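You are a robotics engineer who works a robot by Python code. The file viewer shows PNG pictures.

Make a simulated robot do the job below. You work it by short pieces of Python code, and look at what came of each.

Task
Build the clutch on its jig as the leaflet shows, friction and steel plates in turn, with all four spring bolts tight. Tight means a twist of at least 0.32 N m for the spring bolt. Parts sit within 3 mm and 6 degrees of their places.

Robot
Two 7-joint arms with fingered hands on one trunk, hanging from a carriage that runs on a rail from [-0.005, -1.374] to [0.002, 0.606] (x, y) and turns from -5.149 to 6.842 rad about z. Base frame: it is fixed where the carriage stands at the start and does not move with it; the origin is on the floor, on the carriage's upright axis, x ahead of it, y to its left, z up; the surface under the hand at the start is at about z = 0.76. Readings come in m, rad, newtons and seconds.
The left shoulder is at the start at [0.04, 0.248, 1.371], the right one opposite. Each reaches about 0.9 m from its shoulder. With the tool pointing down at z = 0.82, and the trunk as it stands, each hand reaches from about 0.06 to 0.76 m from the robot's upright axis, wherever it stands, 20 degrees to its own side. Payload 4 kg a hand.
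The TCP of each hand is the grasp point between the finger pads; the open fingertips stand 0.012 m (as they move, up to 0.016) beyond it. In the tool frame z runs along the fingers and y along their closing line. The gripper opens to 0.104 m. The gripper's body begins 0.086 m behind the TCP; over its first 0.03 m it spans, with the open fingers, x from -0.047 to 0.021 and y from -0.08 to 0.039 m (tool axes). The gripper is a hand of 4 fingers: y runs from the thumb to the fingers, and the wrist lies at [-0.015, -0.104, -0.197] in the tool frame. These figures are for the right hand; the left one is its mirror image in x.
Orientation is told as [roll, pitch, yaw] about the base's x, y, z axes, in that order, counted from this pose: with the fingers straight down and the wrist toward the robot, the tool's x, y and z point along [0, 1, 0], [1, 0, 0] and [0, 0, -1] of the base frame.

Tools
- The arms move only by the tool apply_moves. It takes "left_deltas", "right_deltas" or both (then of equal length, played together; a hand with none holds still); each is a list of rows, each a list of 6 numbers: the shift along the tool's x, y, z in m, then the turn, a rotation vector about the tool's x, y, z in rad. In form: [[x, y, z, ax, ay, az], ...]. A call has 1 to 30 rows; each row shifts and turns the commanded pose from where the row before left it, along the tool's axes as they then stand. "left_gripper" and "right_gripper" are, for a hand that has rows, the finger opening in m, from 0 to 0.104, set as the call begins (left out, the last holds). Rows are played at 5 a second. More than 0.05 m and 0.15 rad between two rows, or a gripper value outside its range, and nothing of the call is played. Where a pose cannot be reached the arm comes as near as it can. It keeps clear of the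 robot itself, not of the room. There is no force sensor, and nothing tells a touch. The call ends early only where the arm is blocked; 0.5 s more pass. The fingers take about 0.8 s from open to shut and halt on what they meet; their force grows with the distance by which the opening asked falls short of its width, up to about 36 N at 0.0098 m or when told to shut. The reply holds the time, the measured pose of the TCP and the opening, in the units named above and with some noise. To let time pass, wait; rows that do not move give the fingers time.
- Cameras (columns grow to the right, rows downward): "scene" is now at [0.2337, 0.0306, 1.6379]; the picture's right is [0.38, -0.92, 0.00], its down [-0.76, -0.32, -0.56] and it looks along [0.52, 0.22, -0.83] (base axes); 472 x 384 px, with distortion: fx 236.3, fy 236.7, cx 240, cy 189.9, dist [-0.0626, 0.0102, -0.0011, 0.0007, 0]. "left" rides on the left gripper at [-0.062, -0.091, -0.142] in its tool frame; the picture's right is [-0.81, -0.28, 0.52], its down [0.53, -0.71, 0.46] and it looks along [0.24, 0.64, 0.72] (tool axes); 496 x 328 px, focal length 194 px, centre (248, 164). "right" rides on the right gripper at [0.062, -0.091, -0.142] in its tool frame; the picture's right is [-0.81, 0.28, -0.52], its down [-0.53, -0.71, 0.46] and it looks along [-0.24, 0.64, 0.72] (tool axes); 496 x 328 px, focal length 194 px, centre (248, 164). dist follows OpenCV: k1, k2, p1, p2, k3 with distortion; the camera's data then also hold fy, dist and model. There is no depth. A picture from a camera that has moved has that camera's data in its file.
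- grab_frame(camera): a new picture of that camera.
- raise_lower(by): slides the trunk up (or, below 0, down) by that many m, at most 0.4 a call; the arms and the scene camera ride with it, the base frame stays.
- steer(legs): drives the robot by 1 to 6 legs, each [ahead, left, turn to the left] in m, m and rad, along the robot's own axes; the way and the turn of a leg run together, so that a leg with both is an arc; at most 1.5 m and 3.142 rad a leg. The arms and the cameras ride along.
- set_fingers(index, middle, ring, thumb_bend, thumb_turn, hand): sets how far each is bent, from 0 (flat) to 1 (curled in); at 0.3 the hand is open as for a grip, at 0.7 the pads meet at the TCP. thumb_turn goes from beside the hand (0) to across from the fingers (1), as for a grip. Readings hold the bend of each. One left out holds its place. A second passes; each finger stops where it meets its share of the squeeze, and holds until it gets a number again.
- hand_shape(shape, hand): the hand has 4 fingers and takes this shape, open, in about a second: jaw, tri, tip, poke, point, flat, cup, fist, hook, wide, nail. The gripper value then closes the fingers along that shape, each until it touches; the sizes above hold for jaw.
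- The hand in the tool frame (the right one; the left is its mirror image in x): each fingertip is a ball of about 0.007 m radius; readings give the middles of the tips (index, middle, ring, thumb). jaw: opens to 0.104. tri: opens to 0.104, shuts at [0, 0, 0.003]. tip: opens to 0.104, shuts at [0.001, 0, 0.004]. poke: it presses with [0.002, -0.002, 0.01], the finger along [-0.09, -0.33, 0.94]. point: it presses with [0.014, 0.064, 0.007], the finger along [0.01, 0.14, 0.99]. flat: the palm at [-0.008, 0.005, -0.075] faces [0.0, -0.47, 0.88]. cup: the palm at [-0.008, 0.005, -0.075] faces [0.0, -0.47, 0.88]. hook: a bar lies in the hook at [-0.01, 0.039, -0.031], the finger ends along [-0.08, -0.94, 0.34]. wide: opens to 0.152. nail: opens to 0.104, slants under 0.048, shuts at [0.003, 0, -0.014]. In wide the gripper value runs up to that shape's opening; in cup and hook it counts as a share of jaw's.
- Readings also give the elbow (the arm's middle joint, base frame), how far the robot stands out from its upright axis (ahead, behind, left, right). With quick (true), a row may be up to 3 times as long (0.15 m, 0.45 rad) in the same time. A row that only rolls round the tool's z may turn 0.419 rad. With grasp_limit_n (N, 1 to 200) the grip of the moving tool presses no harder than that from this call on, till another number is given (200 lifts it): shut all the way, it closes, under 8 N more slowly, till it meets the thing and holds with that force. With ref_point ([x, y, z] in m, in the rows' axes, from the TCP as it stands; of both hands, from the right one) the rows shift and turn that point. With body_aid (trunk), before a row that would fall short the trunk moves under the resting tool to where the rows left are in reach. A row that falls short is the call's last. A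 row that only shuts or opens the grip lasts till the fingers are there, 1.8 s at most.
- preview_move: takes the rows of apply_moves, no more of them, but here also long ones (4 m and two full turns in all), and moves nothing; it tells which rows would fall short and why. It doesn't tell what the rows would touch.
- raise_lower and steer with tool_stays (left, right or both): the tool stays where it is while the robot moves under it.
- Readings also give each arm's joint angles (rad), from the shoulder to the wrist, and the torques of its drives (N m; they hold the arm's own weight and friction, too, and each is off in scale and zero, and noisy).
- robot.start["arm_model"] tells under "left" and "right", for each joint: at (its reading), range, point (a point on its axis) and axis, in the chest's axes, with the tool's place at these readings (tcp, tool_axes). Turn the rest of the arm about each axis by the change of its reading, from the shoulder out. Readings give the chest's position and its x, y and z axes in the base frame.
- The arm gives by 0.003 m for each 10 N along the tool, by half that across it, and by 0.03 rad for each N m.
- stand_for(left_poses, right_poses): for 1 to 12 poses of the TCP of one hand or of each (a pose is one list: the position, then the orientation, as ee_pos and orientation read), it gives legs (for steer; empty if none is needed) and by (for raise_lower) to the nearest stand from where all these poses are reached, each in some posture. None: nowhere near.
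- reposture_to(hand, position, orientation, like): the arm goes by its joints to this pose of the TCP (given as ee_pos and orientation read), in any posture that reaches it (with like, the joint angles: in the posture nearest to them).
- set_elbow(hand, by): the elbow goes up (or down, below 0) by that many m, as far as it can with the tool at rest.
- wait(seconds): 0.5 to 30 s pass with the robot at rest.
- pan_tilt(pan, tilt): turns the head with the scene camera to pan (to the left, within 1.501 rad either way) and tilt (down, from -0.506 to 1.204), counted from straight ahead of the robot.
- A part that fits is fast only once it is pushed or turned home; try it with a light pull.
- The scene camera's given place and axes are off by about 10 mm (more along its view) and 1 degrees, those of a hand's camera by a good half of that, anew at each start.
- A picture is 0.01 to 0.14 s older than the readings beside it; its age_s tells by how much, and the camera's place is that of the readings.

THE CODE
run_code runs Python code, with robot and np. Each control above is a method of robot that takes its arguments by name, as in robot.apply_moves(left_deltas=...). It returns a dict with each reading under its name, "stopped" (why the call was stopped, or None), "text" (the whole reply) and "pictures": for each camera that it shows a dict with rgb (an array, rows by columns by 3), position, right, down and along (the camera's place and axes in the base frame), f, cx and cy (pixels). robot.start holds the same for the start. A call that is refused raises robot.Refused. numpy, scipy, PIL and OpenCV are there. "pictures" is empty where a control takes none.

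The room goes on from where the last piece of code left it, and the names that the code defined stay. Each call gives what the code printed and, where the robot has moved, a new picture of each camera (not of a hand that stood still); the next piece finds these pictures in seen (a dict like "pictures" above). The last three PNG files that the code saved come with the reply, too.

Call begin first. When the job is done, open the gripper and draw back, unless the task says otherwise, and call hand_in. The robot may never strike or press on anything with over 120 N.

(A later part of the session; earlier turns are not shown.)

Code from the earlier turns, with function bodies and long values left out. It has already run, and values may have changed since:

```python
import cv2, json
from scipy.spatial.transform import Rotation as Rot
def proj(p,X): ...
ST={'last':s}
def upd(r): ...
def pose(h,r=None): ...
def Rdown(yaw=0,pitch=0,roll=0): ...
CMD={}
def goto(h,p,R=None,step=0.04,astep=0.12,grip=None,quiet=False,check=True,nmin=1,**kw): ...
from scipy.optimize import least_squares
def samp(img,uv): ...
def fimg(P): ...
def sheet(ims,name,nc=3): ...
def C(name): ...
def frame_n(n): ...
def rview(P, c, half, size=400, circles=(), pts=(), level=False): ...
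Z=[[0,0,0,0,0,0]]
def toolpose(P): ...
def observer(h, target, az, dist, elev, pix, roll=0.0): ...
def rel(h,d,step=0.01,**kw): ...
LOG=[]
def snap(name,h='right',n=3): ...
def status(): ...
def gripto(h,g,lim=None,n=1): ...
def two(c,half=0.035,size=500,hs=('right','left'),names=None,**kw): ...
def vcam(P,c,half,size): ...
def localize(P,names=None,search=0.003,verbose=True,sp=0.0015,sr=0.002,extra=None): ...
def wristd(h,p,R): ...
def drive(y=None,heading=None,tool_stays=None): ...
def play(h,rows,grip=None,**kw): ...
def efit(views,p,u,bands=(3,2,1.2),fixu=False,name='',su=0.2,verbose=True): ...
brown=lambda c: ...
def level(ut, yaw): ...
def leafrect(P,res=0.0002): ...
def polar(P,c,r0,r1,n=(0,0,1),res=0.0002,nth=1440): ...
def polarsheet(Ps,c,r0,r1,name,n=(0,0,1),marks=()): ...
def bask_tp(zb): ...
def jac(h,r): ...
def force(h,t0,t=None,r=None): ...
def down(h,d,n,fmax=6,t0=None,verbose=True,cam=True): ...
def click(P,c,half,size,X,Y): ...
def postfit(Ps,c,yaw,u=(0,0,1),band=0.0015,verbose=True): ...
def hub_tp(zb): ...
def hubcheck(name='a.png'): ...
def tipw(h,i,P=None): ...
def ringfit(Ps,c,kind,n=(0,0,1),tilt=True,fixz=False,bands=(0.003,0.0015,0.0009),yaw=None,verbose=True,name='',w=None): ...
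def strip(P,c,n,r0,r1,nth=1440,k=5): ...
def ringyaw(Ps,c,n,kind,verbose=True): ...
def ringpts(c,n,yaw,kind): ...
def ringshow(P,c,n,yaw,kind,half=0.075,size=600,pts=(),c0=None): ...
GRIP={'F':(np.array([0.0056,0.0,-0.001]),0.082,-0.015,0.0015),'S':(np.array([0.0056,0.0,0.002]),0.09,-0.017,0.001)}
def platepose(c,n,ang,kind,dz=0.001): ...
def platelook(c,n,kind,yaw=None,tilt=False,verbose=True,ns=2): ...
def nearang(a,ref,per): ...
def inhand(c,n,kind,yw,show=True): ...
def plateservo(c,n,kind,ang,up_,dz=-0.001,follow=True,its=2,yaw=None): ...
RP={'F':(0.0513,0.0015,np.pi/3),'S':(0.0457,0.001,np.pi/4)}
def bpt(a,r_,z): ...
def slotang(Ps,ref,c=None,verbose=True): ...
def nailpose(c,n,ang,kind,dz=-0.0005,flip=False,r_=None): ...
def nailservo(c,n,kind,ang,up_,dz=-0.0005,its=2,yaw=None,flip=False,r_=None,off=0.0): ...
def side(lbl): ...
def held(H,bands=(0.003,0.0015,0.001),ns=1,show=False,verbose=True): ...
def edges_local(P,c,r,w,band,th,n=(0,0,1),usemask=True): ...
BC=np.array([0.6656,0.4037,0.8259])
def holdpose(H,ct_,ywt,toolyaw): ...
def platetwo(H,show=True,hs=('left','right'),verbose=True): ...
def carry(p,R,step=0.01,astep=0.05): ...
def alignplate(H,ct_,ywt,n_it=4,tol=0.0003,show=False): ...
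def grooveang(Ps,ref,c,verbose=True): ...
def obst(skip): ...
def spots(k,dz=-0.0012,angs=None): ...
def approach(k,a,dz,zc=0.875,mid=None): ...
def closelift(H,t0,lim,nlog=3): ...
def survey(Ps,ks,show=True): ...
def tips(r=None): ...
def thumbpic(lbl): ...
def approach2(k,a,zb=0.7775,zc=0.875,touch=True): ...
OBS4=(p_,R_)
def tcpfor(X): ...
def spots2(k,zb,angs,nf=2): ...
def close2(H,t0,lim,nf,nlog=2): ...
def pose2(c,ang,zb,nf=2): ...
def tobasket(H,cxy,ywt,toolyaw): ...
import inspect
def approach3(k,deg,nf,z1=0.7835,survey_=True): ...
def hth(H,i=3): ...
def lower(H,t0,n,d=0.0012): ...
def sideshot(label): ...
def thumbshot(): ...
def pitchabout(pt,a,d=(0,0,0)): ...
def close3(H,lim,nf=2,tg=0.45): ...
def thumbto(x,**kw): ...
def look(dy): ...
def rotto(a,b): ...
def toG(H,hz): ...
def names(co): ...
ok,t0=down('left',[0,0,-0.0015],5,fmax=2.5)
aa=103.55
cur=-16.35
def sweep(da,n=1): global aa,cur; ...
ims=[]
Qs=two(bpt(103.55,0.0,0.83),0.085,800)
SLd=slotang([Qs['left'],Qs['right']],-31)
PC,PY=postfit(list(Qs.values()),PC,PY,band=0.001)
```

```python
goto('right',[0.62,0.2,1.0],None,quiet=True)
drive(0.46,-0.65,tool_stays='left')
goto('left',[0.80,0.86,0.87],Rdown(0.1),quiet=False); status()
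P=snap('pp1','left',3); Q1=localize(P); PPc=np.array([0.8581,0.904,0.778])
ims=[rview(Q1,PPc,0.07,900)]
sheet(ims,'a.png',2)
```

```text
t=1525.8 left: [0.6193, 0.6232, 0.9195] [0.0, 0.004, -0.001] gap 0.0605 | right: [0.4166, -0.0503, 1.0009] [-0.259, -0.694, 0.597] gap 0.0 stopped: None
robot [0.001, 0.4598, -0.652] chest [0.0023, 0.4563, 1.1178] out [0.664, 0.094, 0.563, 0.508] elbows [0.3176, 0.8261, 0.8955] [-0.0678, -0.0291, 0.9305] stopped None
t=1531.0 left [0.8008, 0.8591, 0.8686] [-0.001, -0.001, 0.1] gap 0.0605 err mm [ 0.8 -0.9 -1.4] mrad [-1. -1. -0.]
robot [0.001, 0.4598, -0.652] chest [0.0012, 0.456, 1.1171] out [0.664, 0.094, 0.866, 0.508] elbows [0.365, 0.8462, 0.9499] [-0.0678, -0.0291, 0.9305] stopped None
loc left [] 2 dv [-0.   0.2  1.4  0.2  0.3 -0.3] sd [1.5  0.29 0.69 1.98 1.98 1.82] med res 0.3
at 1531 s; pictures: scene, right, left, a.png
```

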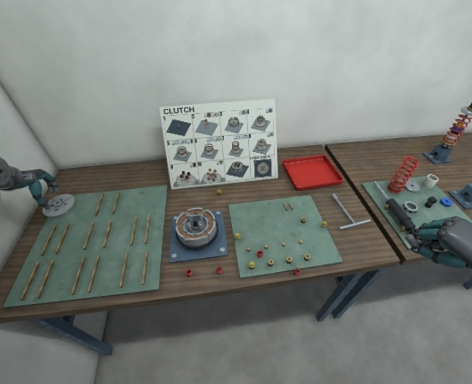

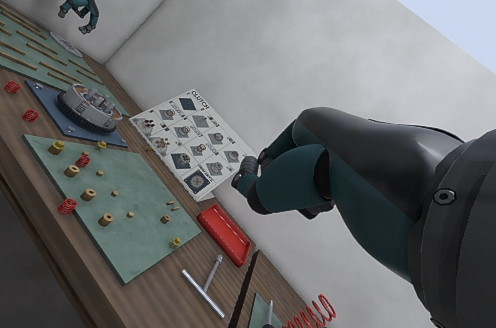

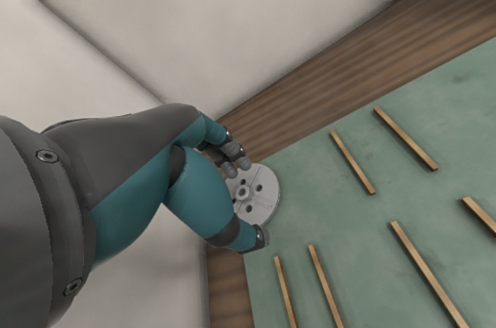

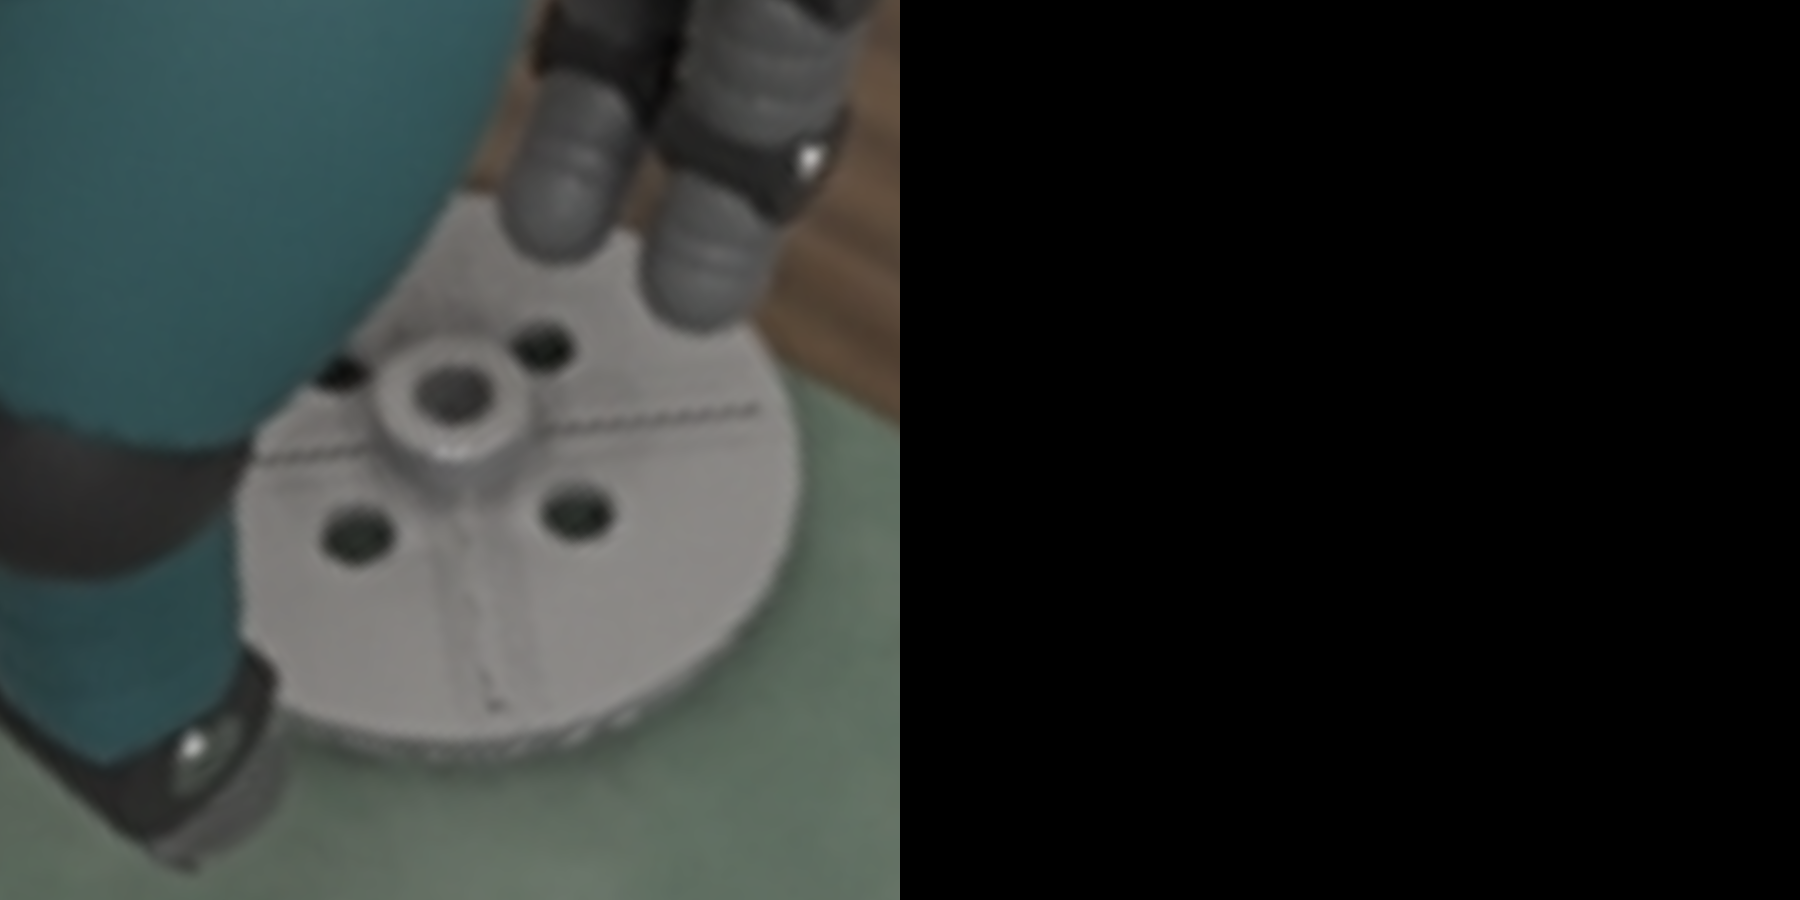

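```python
for az in (-2.0,-2.3,-2.6):
  for el in (0.2,0.35):
    for pix,roll in (((380,120),0.5),((400,170),0.5),((380,120),0.9),((400,220),0.9)):
        p,R=observer('left',PPc,az,0.20,el,pix,roll)
        print(az,el,pix,roll,round(wristd('left',p,R),3),p.round(3),R[:,2].round(2),(p+R@[0.015,-0.104,-0.197]).round(3))
print(OBS4)
```

```text
-2.0 0.2 (380, 120) 0.5 0.582 [0.725 0.894 0.781] [ 0.06  0.7  -0.71] [0.696 0.683 0.846]
-2.0 0.2 (400, 170) 0.5 0.585 [0.734 0.901 0.818] [ 0.11  0.84 -0.53] [0.693 0.682 0.834]
-2.0 0.2 (380, 120) 0.9 0.582 [0.734 0.9   0.826] [-0.11  0.81 -0.57] [0.706 0.682 0.866]
-2.0 0.2 (400, 220) 0.9 0.578 [0.784 0.895 0.879] [ 0.18  0.94 -0.3 ] [0.692 0.693 0.85 ]
-2.0 0.35 (380, 120) 0.5 0.571 [0.726 0.895 0.79 ] [ 0.01  0.6  -0.8 ] [0.701 0.695 0.886]
-2.0 0.35 (400, 170) 0.5 0.572 [0.737 0.907 0.825] [ 0.08  0.76 -0.65] [0.698 0.692 0.874]
-2.0 0.35 (380, 120) 0.9 0.574 [0.737 0.907 0.834] [-0.15  0.73 -0.67] [0.713 0.697 0.905]
-2.0 0.35 (400, 220) 0.9 0.568 [0.791 0.909 0.883] [ 0.16  0.89 -0.43] [0.698 0.706 0.888]
-2.3 0.2 (380, 120) 0.5 0.54 [0.728 0.934 0.781] [ 0.26  0.66 -0.71] [0.638 0.741 0.846]
-2.3 0.2 (400, 170) 0.5 0.544 [0.739 0.937 0.818] [ 0.36  0.77 -0.53] [0.635 0.741 0.834]
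-2.3 0.2 (380, 120) 0.9 0.538 [0.738 0.937 0.826] [ 0.13  0.81 -0.57] [0.648 0.737 0.866]
-2.3 0.2 (400, 220) 0.9 0.541 [0.785 0.917 0.879] [ 0.45  0.84 -0.3 ] [0.637 0.752 0.85 ]
-2.3 0.35 (380, 120) 0.5 0.531 [0.729 0.935 0.79 ] [ 0.19  0.57 -0.8 ] [0.646 0.75  0.886]
-2.3 0.35 (400, 170) 0.5 0.533 [0.743 0.942 0.825] [ 0.3   0.7  -0.65] [0.642 0.749 0.874]
-2.3 0.35 (380, 120) 0.9 0.534 [0.744 0.943 0.834] [ 0.07  0.74 -0.67] [0.658 0.749 0.905]
-2.3 0.35 (400, 220) 0.9 0.533 [0.795 0.929 0.883] [ 0.41  0.8  -0.43] [0.647 0.762 0.888]
-2.6 0.2 (380, 120) 0.5 0.529 [0.743 0.971 0.781] [ 0.44  0.55 -0.71] [0.599 0.813 0.846]
-2.6 0.2 (400, 170) 0.5 0.534 [0.754 0.971 0.818] [ 0.57  0.63 -0.53] [0.596 0.814 0.834]
-2.6 0.2 (380, 120) 0.9 0.524 [0.754 0.971 0.826] [ 0.36  0.74 -0.57] [0.608 0.807 0.866]
-2.6 0.2 (400, 220) 0.9 0.533 [0.792 0.938 0.879] [ 0.68  0.67 -0.3 ] [0.602 0.824 0.85 ]
-2.6 0.35 (380, 120) 0.5 0.522 [0.744 0.971 0.79 ] [ 0.35  0.49 -0.8 ] [0.611 0.82  0.886]
-2.6 0.35 (400, 170) 0.5 0.523 [0.76  0.974 0.825] [ 0.49  0.58 -0.65] [0.606 0.82  0.874]
-2.6 0.35 (380, 120) 0.9 0.521 [0.76  0.975 0.834] [ 0.28  0.69 -0.67] [0.622 0.815 0.905]
-2.6 0.35 (400, 220) 0.9 0.528 [0.805 0.946 0.883] [ 0.63  0.64 -0.43] [0.614 0.831 0.888]
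(array([0.77582113, 0.47146793, 0.88159608]), array([[ 0.85007011,  0.30738611,  0.42766177],
       [ 0.50360005, -0.71209815, -0.48918627],
       [ 0.15416809,  0.63121312, -0.76013301]]))
at 1531 s; pictures: none, as the robot has not moved
```

```python
goto('left',[0.78,0.88,0.88],Rdown(0.5),quiet=True)
P=snap('pp2','left',3); Q2=localize(P)
p,R=observer('left',PPc+[0,0,0.008],-2.3,0.19,0.28,(400,170),0.5)
goto('left',p+[0,0,0.03],R,quiet=True); goto('left',p,R); status()
P=snap('pp3','left',3); Q3=localize(P)
sheet([rview(Q2,PPc,0.07,900),rview(Q3,PPc,0.07,900)],'a.png',2)
```

```text
loc left [] 2 dv [ 0.   1.5  0.1  0.2  0.3 -1. ] sd [1.5  0.31 0.72 1.98 1.96 1.71] med res 0.14
t=1537.2 left [0.749, 0.9452, 0.8278] [0.001, -0.936, 1.148] gap 0.0605 err mm [ 1.4 -1.8  0.7] mrad [ 3.  3. -5.]
robot [0.001, 0.4598, -0.652] chest [0.0022, 0.4565, 1.1189] out [0.664, 0.094, 0.88, 0.507] elbows [0.2964, 0.8151, 0.873] [-0.0711, -0.0272, 0.9322] stopped None
loc left [] 2 dv [ 0.   0.7 -0.7 -0.1  0.2 -0. ] sd [1.5  0.33 0.18 1.98 1.62 1.9 ] med res 0.28
at 1537 s; pictures: scene, left, a.png
```

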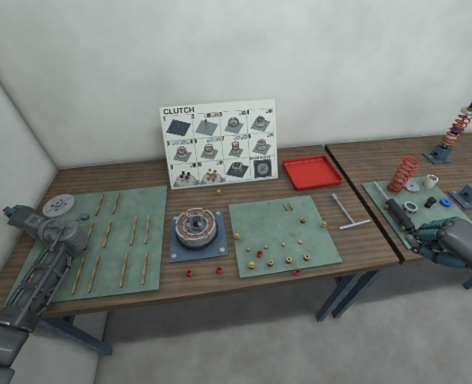

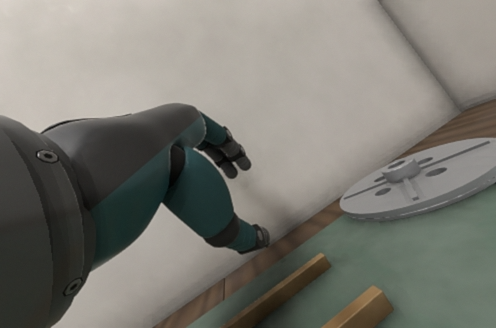

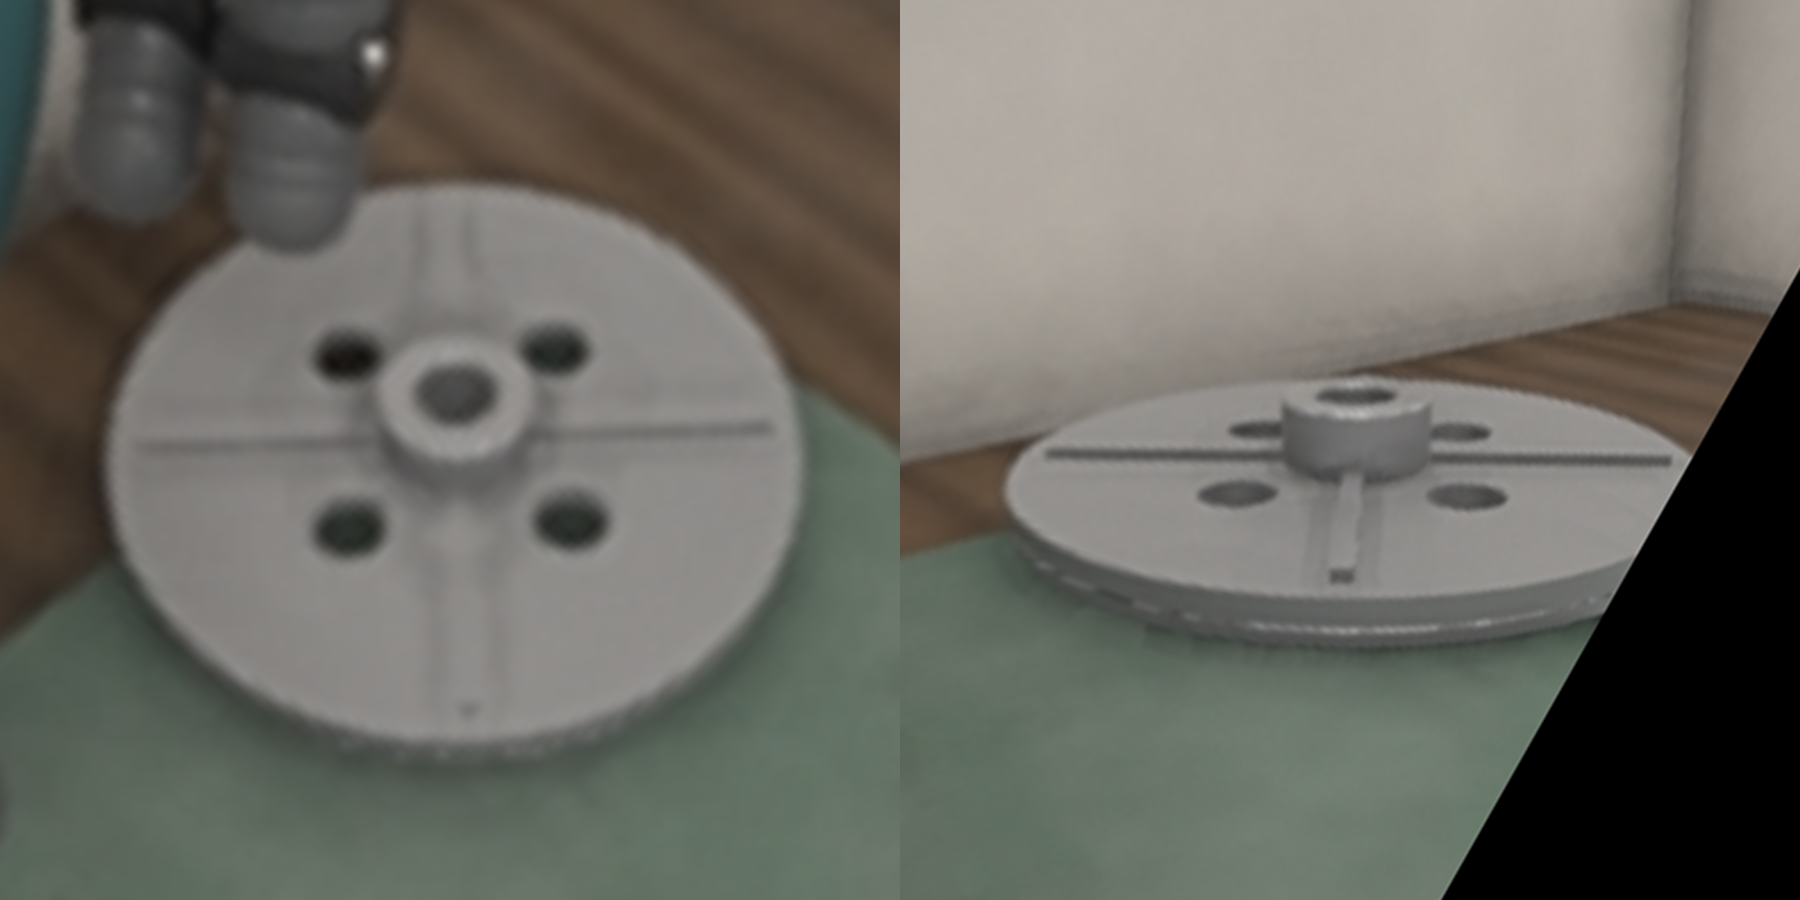

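```python
import linecache,re
print(type(LOG),len(LOG), LOG[-1] if len(LOG) else None)
print(GRIP)
ks=[k for k in linecache.cache if str(k).startswith('code')]; print(len(ks),ks[:5])
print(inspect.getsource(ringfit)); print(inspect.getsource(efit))
```

```text
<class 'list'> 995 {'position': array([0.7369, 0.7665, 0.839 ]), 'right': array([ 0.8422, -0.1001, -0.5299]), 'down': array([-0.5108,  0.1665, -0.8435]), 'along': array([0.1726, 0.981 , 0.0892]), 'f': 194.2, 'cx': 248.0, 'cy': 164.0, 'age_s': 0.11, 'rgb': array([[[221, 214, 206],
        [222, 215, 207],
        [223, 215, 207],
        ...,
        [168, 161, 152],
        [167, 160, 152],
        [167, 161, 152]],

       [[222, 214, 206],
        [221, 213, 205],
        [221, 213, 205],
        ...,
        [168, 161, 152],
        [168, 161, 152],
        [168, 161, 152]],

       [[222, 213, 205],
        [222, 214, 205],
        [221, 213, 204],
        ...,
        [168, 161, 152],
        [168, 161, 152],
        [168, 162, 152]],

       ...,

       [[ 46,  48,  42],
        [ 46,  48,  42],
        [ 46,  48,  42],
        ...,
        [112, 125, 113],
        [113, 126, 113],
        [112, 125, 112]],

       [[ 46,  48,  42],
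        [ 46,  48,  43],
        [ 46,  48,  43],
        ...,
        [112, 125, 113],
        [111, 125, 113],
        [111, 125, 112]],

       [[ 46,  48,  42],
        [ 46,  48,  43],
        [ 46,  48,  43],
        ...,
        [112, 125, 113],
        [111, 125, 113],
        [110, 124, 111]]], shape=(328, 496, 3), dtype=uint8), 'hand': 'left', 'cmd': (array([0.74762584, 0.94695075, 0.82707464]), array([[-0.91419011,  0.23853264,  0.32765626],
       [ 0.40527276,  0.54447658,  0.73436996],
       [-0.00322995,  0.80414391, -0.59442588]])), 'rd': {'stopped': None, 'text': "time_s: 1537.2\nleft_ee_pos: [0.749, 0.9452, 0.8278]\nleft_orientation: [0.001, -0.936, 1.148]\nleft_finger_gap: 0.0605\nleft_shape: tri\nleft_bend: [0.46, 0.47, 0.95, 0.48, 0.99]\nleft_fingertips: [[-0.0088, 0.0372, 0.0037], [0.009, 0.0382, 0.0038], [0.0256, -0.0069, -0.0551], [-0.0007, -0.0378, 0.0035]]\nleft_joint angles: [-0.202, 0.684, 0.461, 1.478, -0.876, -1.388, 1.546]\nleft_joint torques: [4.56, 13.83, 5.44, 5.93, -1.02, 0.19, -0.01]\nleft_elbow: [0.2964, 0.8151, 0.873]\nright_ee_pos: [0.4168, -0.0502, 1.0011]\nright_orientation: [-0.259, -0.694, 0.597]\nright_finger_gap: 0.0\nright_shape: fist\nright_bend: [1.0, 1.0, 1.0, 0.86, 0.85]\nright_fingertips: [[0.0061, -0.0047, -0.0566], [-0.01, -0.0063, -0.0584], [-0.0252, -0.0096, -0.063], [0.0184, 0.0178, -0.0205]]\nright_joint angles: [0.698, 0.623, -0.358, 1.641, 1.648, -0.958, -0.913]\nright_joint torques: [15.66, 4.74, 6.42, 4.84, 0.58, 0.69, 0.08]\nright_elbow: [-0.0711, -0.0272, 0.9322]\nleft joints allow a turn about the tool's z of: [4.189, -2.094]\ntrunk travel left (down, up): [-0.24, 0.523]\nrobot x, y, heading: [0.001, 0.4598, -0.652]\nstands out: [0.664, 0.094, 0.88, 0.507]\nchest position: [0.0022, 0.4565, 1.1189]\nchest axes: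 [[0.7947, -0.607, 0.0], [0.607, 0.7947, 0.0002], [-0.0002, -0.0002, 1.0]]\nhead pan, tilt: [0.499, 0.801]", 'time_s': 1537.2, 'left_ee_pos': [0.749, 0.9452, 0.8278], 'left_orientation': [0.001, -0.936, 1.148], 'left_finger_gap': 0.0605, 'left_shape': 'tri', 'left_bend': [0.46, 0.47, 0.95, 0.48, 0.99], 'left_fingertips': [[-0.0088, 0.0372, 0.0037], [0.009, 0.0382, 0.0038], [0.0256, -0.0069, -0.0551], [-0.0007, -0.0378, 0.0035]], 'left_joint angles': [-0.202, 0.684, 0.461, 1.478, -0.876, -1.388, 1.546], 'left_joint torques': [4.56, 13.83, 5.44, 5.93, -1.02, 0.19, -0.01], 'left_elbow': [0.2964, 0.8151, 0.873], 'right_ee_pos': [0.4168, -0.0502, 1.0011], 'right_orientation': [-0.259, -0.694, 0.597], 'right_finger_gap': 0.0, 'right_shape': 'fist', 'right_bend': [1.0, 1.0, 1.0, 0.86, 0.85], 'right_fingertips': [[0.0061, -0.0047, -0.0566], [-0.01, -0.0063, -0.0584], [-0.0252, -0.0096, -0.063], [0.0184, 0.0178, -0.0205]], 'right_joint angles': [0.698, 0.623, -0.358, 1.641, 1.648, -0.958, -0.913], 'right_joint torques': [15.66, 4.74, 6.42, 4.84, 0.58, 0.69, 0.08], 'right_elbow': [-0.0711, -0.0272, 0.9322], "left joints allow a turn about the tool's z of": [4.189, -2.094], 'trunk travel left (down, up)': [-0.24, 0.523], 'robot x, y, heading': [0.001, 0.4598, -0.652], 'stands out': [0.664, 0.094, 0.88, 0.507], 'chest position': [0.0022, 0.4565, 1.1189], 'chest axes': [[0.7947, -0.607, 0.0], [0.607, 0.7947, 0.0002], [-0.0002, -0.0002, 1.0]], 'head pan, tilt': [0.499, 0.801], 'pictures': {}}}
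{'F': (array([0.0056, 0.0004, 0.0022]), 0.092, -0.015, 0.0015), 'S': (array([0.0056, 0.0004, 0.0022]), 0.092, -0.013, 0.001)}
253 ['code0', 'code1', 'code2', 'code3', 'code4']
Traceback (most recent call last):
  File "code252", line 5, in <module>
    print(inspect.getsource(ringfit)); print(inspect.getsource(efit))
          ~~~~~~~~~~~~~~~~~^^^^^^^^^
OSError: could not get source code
at 1537 s; pictures: none, as the robot has not moved
```

```python
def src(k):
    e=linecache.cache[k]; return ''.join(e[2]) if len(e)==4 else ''
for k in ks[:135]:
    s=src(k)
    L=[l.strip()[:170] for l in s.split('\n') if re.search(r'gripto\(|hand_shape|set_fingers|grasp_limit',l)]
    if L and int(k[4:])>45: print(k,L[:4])
```

```text
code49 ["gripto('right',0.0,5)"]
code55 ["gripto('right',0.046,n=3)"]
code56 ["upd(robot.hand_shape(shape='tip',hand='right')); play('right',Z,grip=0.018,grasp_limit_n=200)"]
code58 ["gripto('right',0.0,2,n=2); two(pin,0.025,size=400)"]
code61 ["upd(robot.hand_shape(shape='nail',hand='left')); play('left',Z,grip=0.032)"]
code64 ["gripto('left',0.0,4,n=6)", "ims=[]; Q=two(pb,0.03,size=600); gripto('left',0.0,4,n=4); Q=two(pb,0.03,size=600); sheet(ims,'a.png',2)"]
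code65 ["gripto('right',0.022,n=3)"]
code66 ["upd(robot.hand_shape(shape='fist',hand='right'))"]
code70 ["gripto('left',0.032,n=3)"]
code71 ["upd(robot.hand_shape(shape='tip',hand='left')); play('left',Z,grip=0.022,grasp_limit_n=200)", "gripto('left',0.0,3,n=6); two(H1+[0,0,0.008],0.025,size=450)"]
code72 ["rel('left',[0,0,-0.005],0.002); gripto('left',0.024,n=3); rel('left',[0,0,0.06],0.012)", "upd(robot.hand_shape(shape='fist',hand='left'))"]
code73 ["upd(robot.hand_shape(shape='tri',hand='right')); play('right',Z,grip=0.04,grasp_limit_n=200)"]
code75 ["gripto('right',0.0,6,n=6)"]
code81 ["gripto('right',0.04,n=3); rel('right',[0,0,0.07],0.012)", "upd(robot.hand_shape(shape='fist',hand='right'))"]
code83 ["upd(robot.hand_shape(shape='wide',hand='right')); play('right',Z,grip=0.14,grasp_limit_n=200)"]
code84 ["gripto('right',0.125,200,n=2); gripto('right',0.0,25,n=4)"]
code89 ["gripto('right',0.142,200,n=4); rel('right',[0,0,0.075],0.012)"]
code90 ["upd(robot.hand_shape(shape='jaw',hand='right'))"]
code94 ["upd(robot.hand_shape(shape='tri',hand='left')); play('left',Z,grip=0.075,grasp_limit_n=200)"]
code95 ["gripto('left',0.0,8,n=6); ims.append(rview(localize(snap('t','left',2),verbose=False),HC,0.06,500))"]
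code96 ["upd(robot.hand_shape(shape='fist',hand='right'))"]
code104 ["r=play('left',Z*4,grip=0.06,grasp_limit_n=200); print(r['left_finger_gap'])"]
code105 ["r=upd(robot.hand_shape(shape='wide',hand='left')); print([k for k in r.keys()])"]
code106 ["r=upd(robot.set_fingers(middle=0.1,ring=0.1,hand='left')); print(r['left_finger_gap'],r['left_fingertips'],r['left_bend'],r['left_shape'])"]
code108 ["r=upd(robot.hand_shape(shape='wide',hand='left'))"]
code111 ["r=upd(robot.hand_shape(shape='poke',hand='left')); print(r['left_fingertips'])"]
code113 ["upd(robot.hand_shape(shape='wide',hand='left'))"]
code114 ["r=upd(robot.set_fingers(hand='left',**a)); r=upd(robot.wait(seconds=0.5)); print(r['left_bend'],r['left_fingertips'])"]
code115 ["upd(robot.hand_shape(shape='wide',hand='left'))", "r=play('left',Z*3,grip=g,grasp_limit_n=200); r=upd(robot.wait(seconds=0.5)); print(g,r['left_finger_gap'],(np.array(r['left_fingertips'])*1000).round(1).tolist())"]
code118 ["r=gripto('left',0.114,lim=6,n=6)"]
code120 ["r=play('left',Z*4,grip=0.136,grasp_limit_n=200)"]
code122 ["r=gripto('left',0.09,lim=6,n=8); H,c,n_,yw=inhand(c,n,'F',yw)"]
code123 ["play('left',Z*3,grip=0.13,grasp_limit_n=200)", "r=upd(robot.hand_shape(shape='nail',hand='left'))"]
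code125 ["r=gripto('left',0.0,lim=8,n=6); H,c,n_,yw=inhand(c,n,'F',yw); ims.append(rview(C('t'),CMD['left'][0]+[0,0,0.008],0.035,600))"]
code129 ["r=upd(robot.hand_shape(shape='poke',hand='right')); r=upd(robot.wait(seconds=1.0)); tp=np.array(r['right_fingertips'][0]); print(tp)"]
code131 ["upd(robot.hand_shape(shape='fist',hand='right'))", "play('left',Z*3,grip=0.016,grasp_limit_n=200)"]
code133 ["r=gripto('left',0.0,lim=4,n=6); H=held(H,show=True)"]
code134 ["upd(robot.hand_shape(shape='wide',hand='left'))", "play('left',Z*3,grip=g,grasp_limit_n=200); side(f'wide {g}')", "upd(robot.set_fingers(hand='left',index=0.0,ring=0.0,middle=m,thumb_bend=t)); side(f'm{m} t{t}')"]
at 1537 s; pictures: none, as the robot has not moved
```

```python
PD=dict(ro=0.0543,rh=0.0057,pc=0.024,hb=0.010,rb=0.0062,rs=0.0116)
def pp_model(D,parts='rhb'):
    L=[]
    def circ(cx,cy,z,r_,n,sg,tag):
        th=np.linspace(0,2*np.pi,n,endpoint=False); O=np.stack([np.cos(th),np.sin(th),0*th],1); L.append((np.array([cx,cy,z])+r_*O,O,sg,tag))
    if 'r' in parts: circ(0,0,0,D['ro'],120,1,'r')
    if 'h' in parts:
        for k in range(4): circ(D['pc']*np.cos(k*np.pi/2),D['pc']*np.sin(k*np.pi/2),0,D['rh'],20,-1,'h')
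    if 'b' in parts: circ(0,0,D['hb'],D['rb'],20,-1,'b')
    return L
def pp_R(n,yw):
    a,b,n=frame_n(n); return np.stack([np.cos(yw)*a+np.sin(yw)*b,-np.sin(yw)*a+np.cos(yw)*b,n],1)
def pp_edges(P,c,Rm,D,band,parts):
    I=fimg(P); out=[]; Hh,Ww=I.shape[:2]
    for j,(X,O,sg,tag) in enumerate(pp_model(D,parts)):
        Xw=c+X@Rm.T; Ow=O@Rm.T; Tw=np.cross(Rm[:,2],Ow)
        u=proj(P,Xw); t=proj(P,Xw+Tw*1e-4)-u; t/=np.linalg.norm(t,axis=1)[:,None]; nr=np.stack([t[:,1],-t[:,0]],1); nr*=np.sign(((proj(P,Xw+Ow*1e-4)-u)*nr).sum(1))[:,None]
        s=np.arange(-band-0.5,band+0.51,0.25); pts=u[:,None]+nr[:,None]*s[None,:,None]
        pr=(samp(I,pts.reshape(-1,2))@np.array([1,0.3,1.])).reshape(len(u),-1)*sg
        g=-(pr[:,4:]-pr[:,:-4]); k=g.argmax(1); gm=g.max(1); ok=(k>0)&(k<g.shape[1]-1)&(gm>10)
        kk=np.clip(k,1,g.shape[1]-2); i=np.arange(len(u)); den=g[i,kk-1]-2*g[i,kk]+g[i,kk+1]; off=np.where(den<0,0.5*(g[i,kk-1]-g[i,kk+1])/np.where(den<0,den,1),0)
        e=u+nr*(s[kk+2]+off*0.25)[:,None]
        col=samp(I,e-nr*sg*1.8); ok&=(np.abs(col[:,0]-col[:,1])<0.08*col[:,1]+4)&(col[:,2]>0.88*col[:,1])&(col[:,1]>PPMIN[0])
        ok&=(e[:,0]>3)&(e[:,0]<Ww-4)&(e[:,1]>3)&(e[:,1]<Hh-4)
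        if tag!='b':
            # hidden by the boss?
            v=(P['position']-Xw)@Rm; Xl=X
            hid=np.zeros(len(X),bool)
            for zz in np.linspace(0,D['hb'],4): hid|=np.linalg.norm((Xl+v*(zz/v[:,2])[:,None])[:,:2],axis=1)<D['rs']+0.0008
            ok&=~hid
        out.append((j,ok,e,nr))
    return out
PPMIN=[100]
def ppfit(Ps,c,n,yw,bands=(3,2,1.2),dims=(),parts='rhb',verbose=True,name='',sn=0.1):
    c=np.array(c,float); n=np.array(n,float)/np.linalg.norm(n); D=dict(PD)
    for band in bands:
        Rm=pp_R(n,yw); E=[(P,pp_edges(P,c,Rm,D,band,parts if not isinstance(parts,list) else parts[i]),parts if not isinstance(parts,list) else parts[i]) for i,P in enumerate(Ps)]
        def un(x):
            m=n+Rm[:,0]*x[3]*0.02+Rm[:,1]*x[4]*0.02; D2=dict(D)
            for i,k in enumerate(dims): D2[k]=D[k]+x[6+i]*0.001
            return c+x[:3]*0.001,m/np.linalg.norm(m),yw+x[5]*0.02,D2
        def res(x):
            c2,m,y2,D2=un(x); R2=pp_R(m,y2); out=[x[:3]*0.02,x[3:5]*0.02/sn*0.3,x[5:]*0.02]
            for P,L,pa in E:
                M=pp_model(D2,pa)
                for j,ok,e,nr in L:
                    if ok.any(): out.append(((proj(P,c2+M[j][0][ok]@R2.T)-e[ok])*nr[ok]).sum(1))
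            return np.concatenate(out)
        so=least_squares(res,np.zeros(6+len(dims)),loss='cauchy',f_scale=max(0.2,band/6)); c,n,yw,D=un(so.x)
    if verbose: print(name,'c',c.round(4),'n',n[:2].round(3),'yaw',round(np.degrees(yw),2),'pts',len(so.fun),'inl',(np.abs(so.fun)<0.35).mean().round(2),[[int(ok.sum()) for j,ok,e,nr in L] for P,L,pa in E],{k:round(D[k]*1000,2) for k in dims})
    return c,n,yw,D
def ppshow(P,c,n,yw,half=0.07,size=600,D=None):
    im=rview(P,c,half,size); Qv=vcam(P,c,half,size); Rm=pp_R(n,yw)
    for X,O,sg,tag in pp_model(D or PD):
        for q in proj(Qv,c+X@Rm.T): cv2.circle(im,(int(round(q[0])),int(round(q[1]))),1,(0,255,255),-1)
    return im
ims=[]
for Q in (Q1,Q2,Q3):
    c,n,yw,D=ppfit([Q],PPc,[0,0,1],0.0,bands=(4,3,2,1.2)); c,n,yw,D=ppfit([Q],c,n,yw,bands=(2,1.2,1),dims=('ro','rh','hb','rb')); ims.append(ppshow(Q,c,n,yw,D=D))
c,n,yw,D=ppfit([Q1,Q2,Q3],c,n,yw,bands=(3,2,1.2,1),dims=('ro','rh','hb','rb','pc'))
sheet(ims,'a.png',3)
```

```text
c [0.8616 0.9061 0.7762] n [ 0.006 -0.005] yaw 0.99 pts 141 inl 0.9 [[55, 16, 6, 20, 18, 20]] {}
 c [0.8628 0.9069 0.7742] n [-0.    -0.002] yaw 0.93 pts 145 inl 0.95 [[55, 16, 6, 20, 18, 20]] {'ro': np.float64(54.63), 'rh': np.float64(5.41), 'hb': np.float64(10.55), 'rb': np.float64(6.06)}
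 c [0.8615 0.9061 0.7769] n [0.005 0.002] yaw 1.3 pts 218 inl 0.88 [[113, 20, 20, 20, 19, 20]] {}
 c [0.8624 0.9069 0.7751] n [0.004 0.   ] yaw 1.36 pts 221 inl 0.95 [[113, 20, 20, 20, 18, 20]] {'ro': np.float64(54.65), 'rh': np.float64(5.38), 'hb': np.float64(10.5), 'rb': np.float64(6.13)}
 c [0.8623 0.9072 0.7747] n [-0.001 -0.   ] yaw 0.87 pts 192 inl 0.91 [[101, 16, 13, 20, 20, 16]] {}
 c [0.8629 0.9079 0.7744] n [-0.001  0.   ] yaw 0.84 pts 195 inl 0.98 [[96, 16, 13, 20, 20, 20]] {'ro': np.float64(54.54), 'rh': np.float64(5.83), 'hb': np.float64(10.72), 'rb': np.float64(6.12)}
 c [0.8625 0.9071 0.7746] n [0.002 0.002] yaw 1.16 pts 541 inl 0.9 [[55, 15, 6, 20, 18, 20], [113, 20, 20, 20, 19, 20], [95, 17, 14, 20, 18, 20]] {'ro': np.float64(54.7), 'rh': np.float64(5.5), 'hb': np.float64(10.62), 'rb': np.float64(6.06), 'pc': np.float64(24.03)}
at 1537 s; pictures: a.png
```

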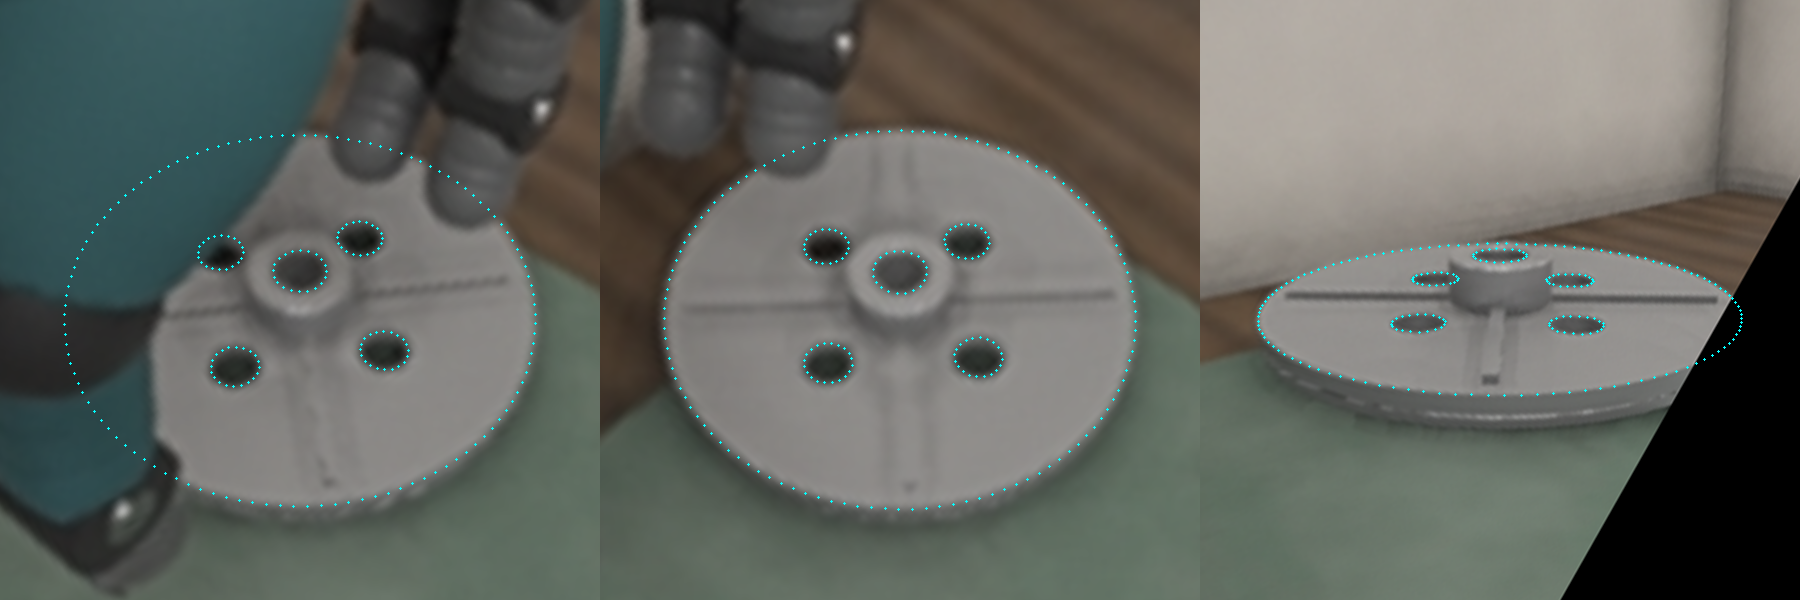

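```python
PD.update(ro=0.0546,rh=0.0056,hb=0.0106,rb=0.0061); PPc=np.array([0.8625,0.9071,0.7746]); PPy=np.radians(1.1)
goto('left',CMD['left'][0]+[0,-0.01,0.04],None,quiet=True)
goto('left',[0.80,0.89,0.87],Rdown(0.3),quiet=True,grip=0.042)
goto('left',PPc+[0,0,0.05],Rdown(PPy)); status(); tips()
def heldP(H,bands=(2.5,1.5,1.0),ns=2,show=False,verbose=True,parts='rhb'):
    P=snap('t','left',ns); Q=C(P); q,Rq=toolpose(P); d=Rq@H['d']
    c,n,yw,D=ppfit([Q],q+Rq@H['c'],Rq@H['n'],np.arctan2(d[1],d[0]),bands=bands,verbose=False,parts=parts)
    H=dict(c=Rq.T@(c-q),n=Rq.T@n,d=Rq.T@pp_R(n,yw)[:,0],kind='P'); r=ST['last']; T=np.array(r['left_fingertips'])[[0,1,3]]
    rel_=[(round(np.linalg.norm((t-H['c'])-H['n']*((t-H['c'])@H['n']))*1000,1),round((t-H['c'])@H['n']*1000,1)) for t in T]
    if verbose: print(f"t={r['time_s']} z {c[2]:.4f} c",(H['c']*1000).round(1),'n',H['n'][:2].round(3),'ang',round(np.degrees(np.arctan2(H['d'][0],H['d'][1])),2),'r,h',np.array(rel_).tolist(),'gap',r['left_finger_gap'])
    if show: ims.append(ppshow(Q,c,n,yw))
    return H
RP['P']=(0.054,0.001,np.pi/2)
q,Rq=pose('left'); HP=dict(c=Rq.T@(PPc-q),n=Rq.T@[0,0,1.],d=Rq.T@[np.cos(PPy),np.sin(PPy),0],kind='P')
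ims=[]; HP=heldP(HP,bands=(5,3,2,1.2),show=True); sheet(ims,'a.png',1)
```

```text
t=1542.7 left [0.8639, 0.9076, 0.825] [-0.002, 0.001, 0.022] gap 0.0423 err mm [1.4 0.5 0.4] mrad [-2.  1.  3.]
robot [0.001, 0.4598, -0.652] chest [0.0022, 0.4569, 1.1177] out [0.664, 0.094, 0.938, 0.508] elbows [0.4156, 0.8261, 1.0126] [-0.0711, -0.0272, 0.9322] stopped None
1542.7 tri 0.0423 [[-8.6, 26.8, 3.9], [9.2, 27.6, 3.7], [25.6, -6.9, -55.1], [0.4, -28.0, 2.5]] [0.54, 0.54, 0.95, 0.53, 1.0]
t=1542.7 z 0.7735 c [ 0.2 -3.3 50.9] n [-0.012 -0.002] ang -0.23 r,h [[31.4, 47.1], [32.5, 47.1], [24.5, 48.5]] gap 0.0423
at 1543 s; pictures: scene, left, a.png
```

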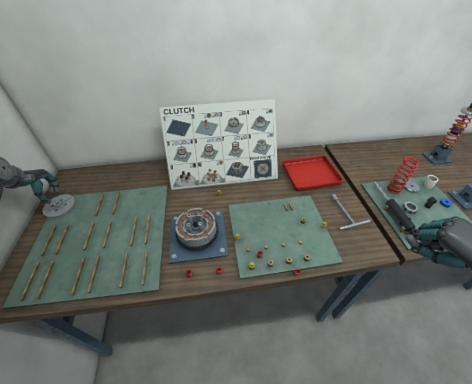

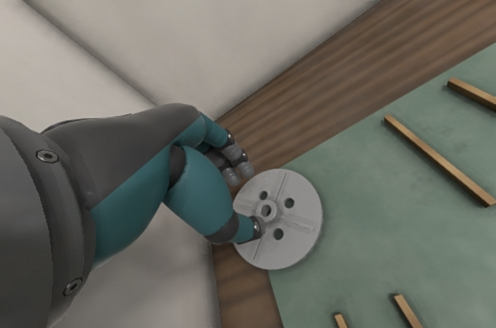

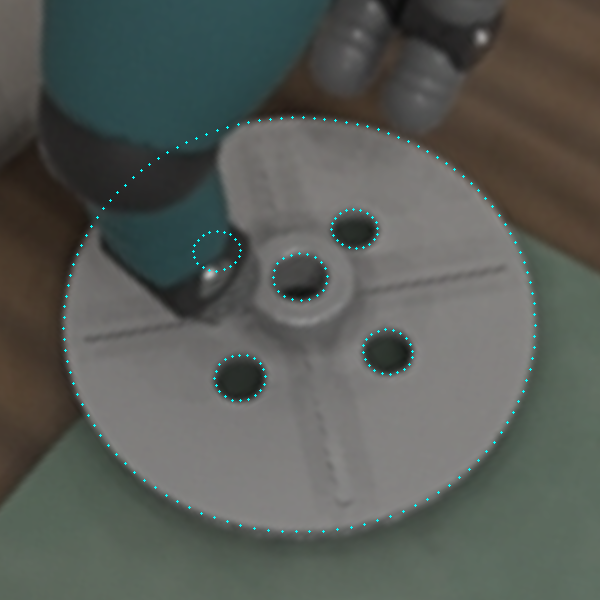

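```python
def toP(H,g):
    q,Rq=pose('left'); e=Rq@(H['c']-np.array(g)); rel('left',e,step=0.005,quiet=True); H=dict(H); H['c']=np.array(g,float); return heldP(H)
HP=toP(HP,[0,-0.0003,0.026]); HP=toP(HP,[0,-0.0003,0.017])
t0=np.array(upd(robot.wait(seconds=0.5))['left_joint torques'])
for i in range(6):
    rel('left',[0,0,-0.001],quiet=True); F=force('left',t0); print(F.round(1),end=' '); HP=heldP(HP)
    if F[2]>2.5 or HP['c'][2]<0.0125: break
ims=[]; HP=heldP(HP,show=True); sheet(ims,'a.png',1)
```

```text
t=1544.3 z 0.7722 c [ 2.   1.6 25.7] n [-0.     0.003] ang -0.15 r,h [[27.3, 21.9], [26.9, 22.1], [29.7, 23.1]] gap 0.0423
t=1545.2 z 0.7751 c [-0.2 -0.6 17. ] n [-0.003  0.001] ang -0.22 r,h [[28.6, 13.2], [29.8, 13.3], [27.4, 14.5]] gap 0.0423
[-0.5 -0.1  0.3] t=1546.3 z 0.7737 c [-0.2 -0.5 15.9] n [0.001 0.002] ang 0.1 r,h [[28.5, 12.1], [29.6, 12.3], [27.5, 13.4]] gap 0.0423
[-0.6 -0.   0.5] t=1546.8 z 0.7730 c [-0.3 -0.5 14.9] n [0.003 0.002] ang -0.17 r,h [[28.5, 11.0], [29.6, 11.3], [27.5, 12.3]] gap 0.0423
[-1.  -0.3  1. ] t=1547.2 z 0.7749 c [-0.3 -0.4 13.6] n [-0.002  0.001] ang -0.06 r,h [[28.4, 9.8], [29.6, 9.9], [27.6, 11.1]] gap 0.0423
[-1.1 -0.3  1.9] t=1547.7 z 0.7750 c [-0.4 -0.8 12.8] n [-0.001  0.001] ang 0.13 r,h [[28.7, 8.9], [29.9, 9.1], [27.3, 10.3]] gap 0.0423
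[-0.  -0.2  2.1] t=1548.2 z 0.7751 c [-0.5 -1.  12.6] n [-0.003  0.003] ang 0.24 r,h [[28.9, 8.8], [30.1, 8.9], [27.1, 10.0]] gap 0.0427
[ 0.6 -0.3  3. ] t=1548.8 z 0.7737 c [-0.7 -1.1 12.4] n [-0.003  0.002] ang 0.14 r,h [[29.0, 8.6], [30.2, 8.9], [27.6, 10.0]] gap 0.0433
t=1548.8 z 0.7736 c [-0.7 -1.1 12.5] n [-0.     0.002] ang -0.15 r,h [[29.0, 8.6], [30.2, 9.0], [27.7, 10.1]] gap 0.0433
at 1549 s; pictures: scene, left, a.png
```

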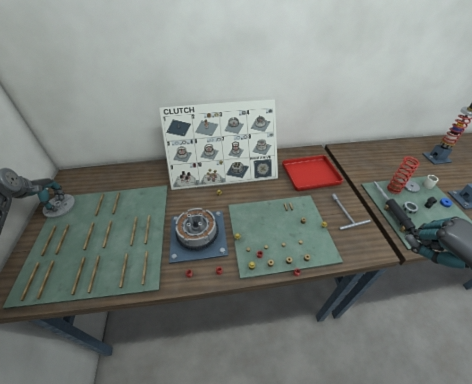

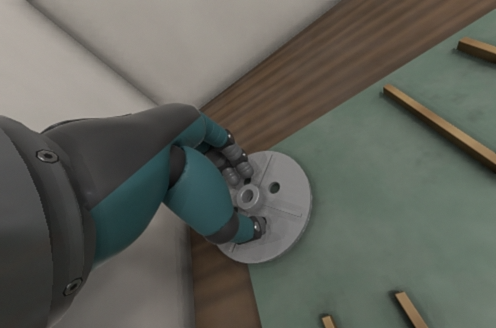

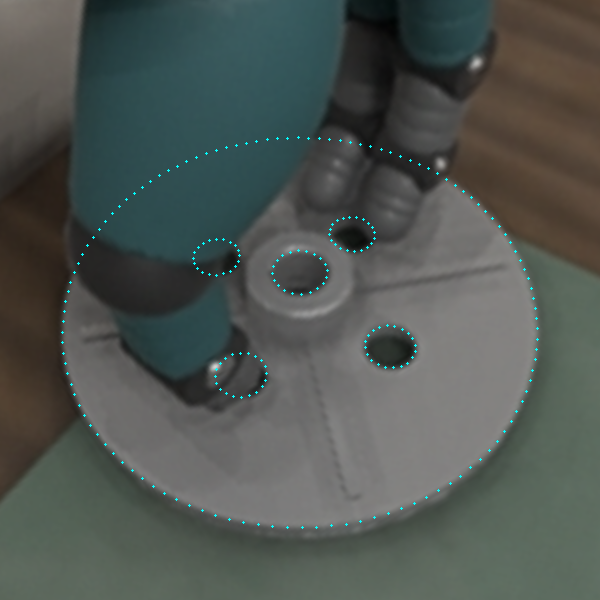

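```python
pitchabout([0,0.02,0.003],-0.02,np.array([-0.0007,-0.0005,0.003])); HP=heldP(HP)
gripto('left',0.0,12,n=4); tips(); HP=heldP(HP)
t0=np.array(upd(robot.wait(seconds=0.5))['left_joint torques'])
for i in range(5):
    rel('left',[0,0,-0.001],quiet=True); F=force('left',t0); print(F.round(1),end=' '); HP=heldP(HP)
    if F[2]>7: break
ims=[]; HP=heldP(HP,show=True); sheet(ims,'a.png',1); tips()
```

```text
t=1549.5 z 0.7753 c [-0.5  0.7 13.7] n [0.005 0.02 ] ang 0.35 r,h [[27.1, 10.3], [28.2, 9.6], [29.7, 10.1]] gap 0.0412
t=1551.6 grip left 0.0 -> gap 0.0202 tips [[-0.008, 0.016, 0.0028], [0.0099, 0.0161, 0.0036], [0.0249, -0.0056, -0.0632], [-0.0003, -0.0165, 0.003]]
1551.6 tri 0.0202 [[-8.0, 16.0, 2.8], [9.9, 16.1, 3.6], [24.9, -5.6, -63.2], [-0.3, -16.5, 3.0]] [0.64, 0.63, 1.0, 0.62, 1.0]
t=1551.6 z 0.7738 c [ 1.  -0.7 13. ] n [0.004 0.022] ang 2.34 r,h [[18.8, 10.5], [18.8, 9.8], [16.1, 9.6]] gap 0.0202
[-1.6 -0.3  2.4] t=1552.5 z 0.7736 c [ 0.9 -0.7 13.2] n [0.001 0.022] ang 2.57 r,h [[19.1, 9.4], [18.8, 10.0], [16.1, 9.9]] gap 0.0195
[-1.5 -0.7  3. ] t=1552.8 z 0.7737 c [ 0.9 -1.  13.1] n [0.001 0.022] ang 2.64 r,h [[19.3, 9.2], [19.1, 9.8], [15.9, 9.1]] gap 0.0195
[-2.2  0.3  4.6] t=1553.5 z 0.7746 c [ 0.5 -1.4 12.5] n [0.001 0.024] ang 2.31 r,h [[18.8, 10.1], [19.6, 9.7], [16.4, 10.9]] gap 0.0198
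[-1.8 -0.4  5.7] t=1554.2 z 0.7753 c [ 1.  -1.7 12.2] n [0.002 0.026] ang 1.45 r,h [[19.2, 9.8], [19.6, 9.5], [15.5, 9.4]] gap 0.0204
[-0.3  0.1  5.7] t=1554.7 z 0.7742 c [ 1.  -1.5 12.2] n [0.001 0.028] ang 1.6 r,h [[19.0, 9.9], [19.5, 9.5], [15.7, 9.3]] gap 0.0204
t=1554.7 z 0.7742 c [ 1.  -1.5 12.2] n [0.001 0.028] ang 1.64 r,h [[19.0, 9.9], [19.5, 9.5], [15.7, 9.4]] gap 0.0204
1554.7 tri 0.0204 [[-7.9, 15.6, 2.8], [9.0, 16.5, 3.2], [25.2, -4.0, -65.2], [1.1, -16.9, 2.4]] [0.64, 0.64, 1.0, 0.62, 1.0]
at 1555 s; pictures: scene, left, a.png
```

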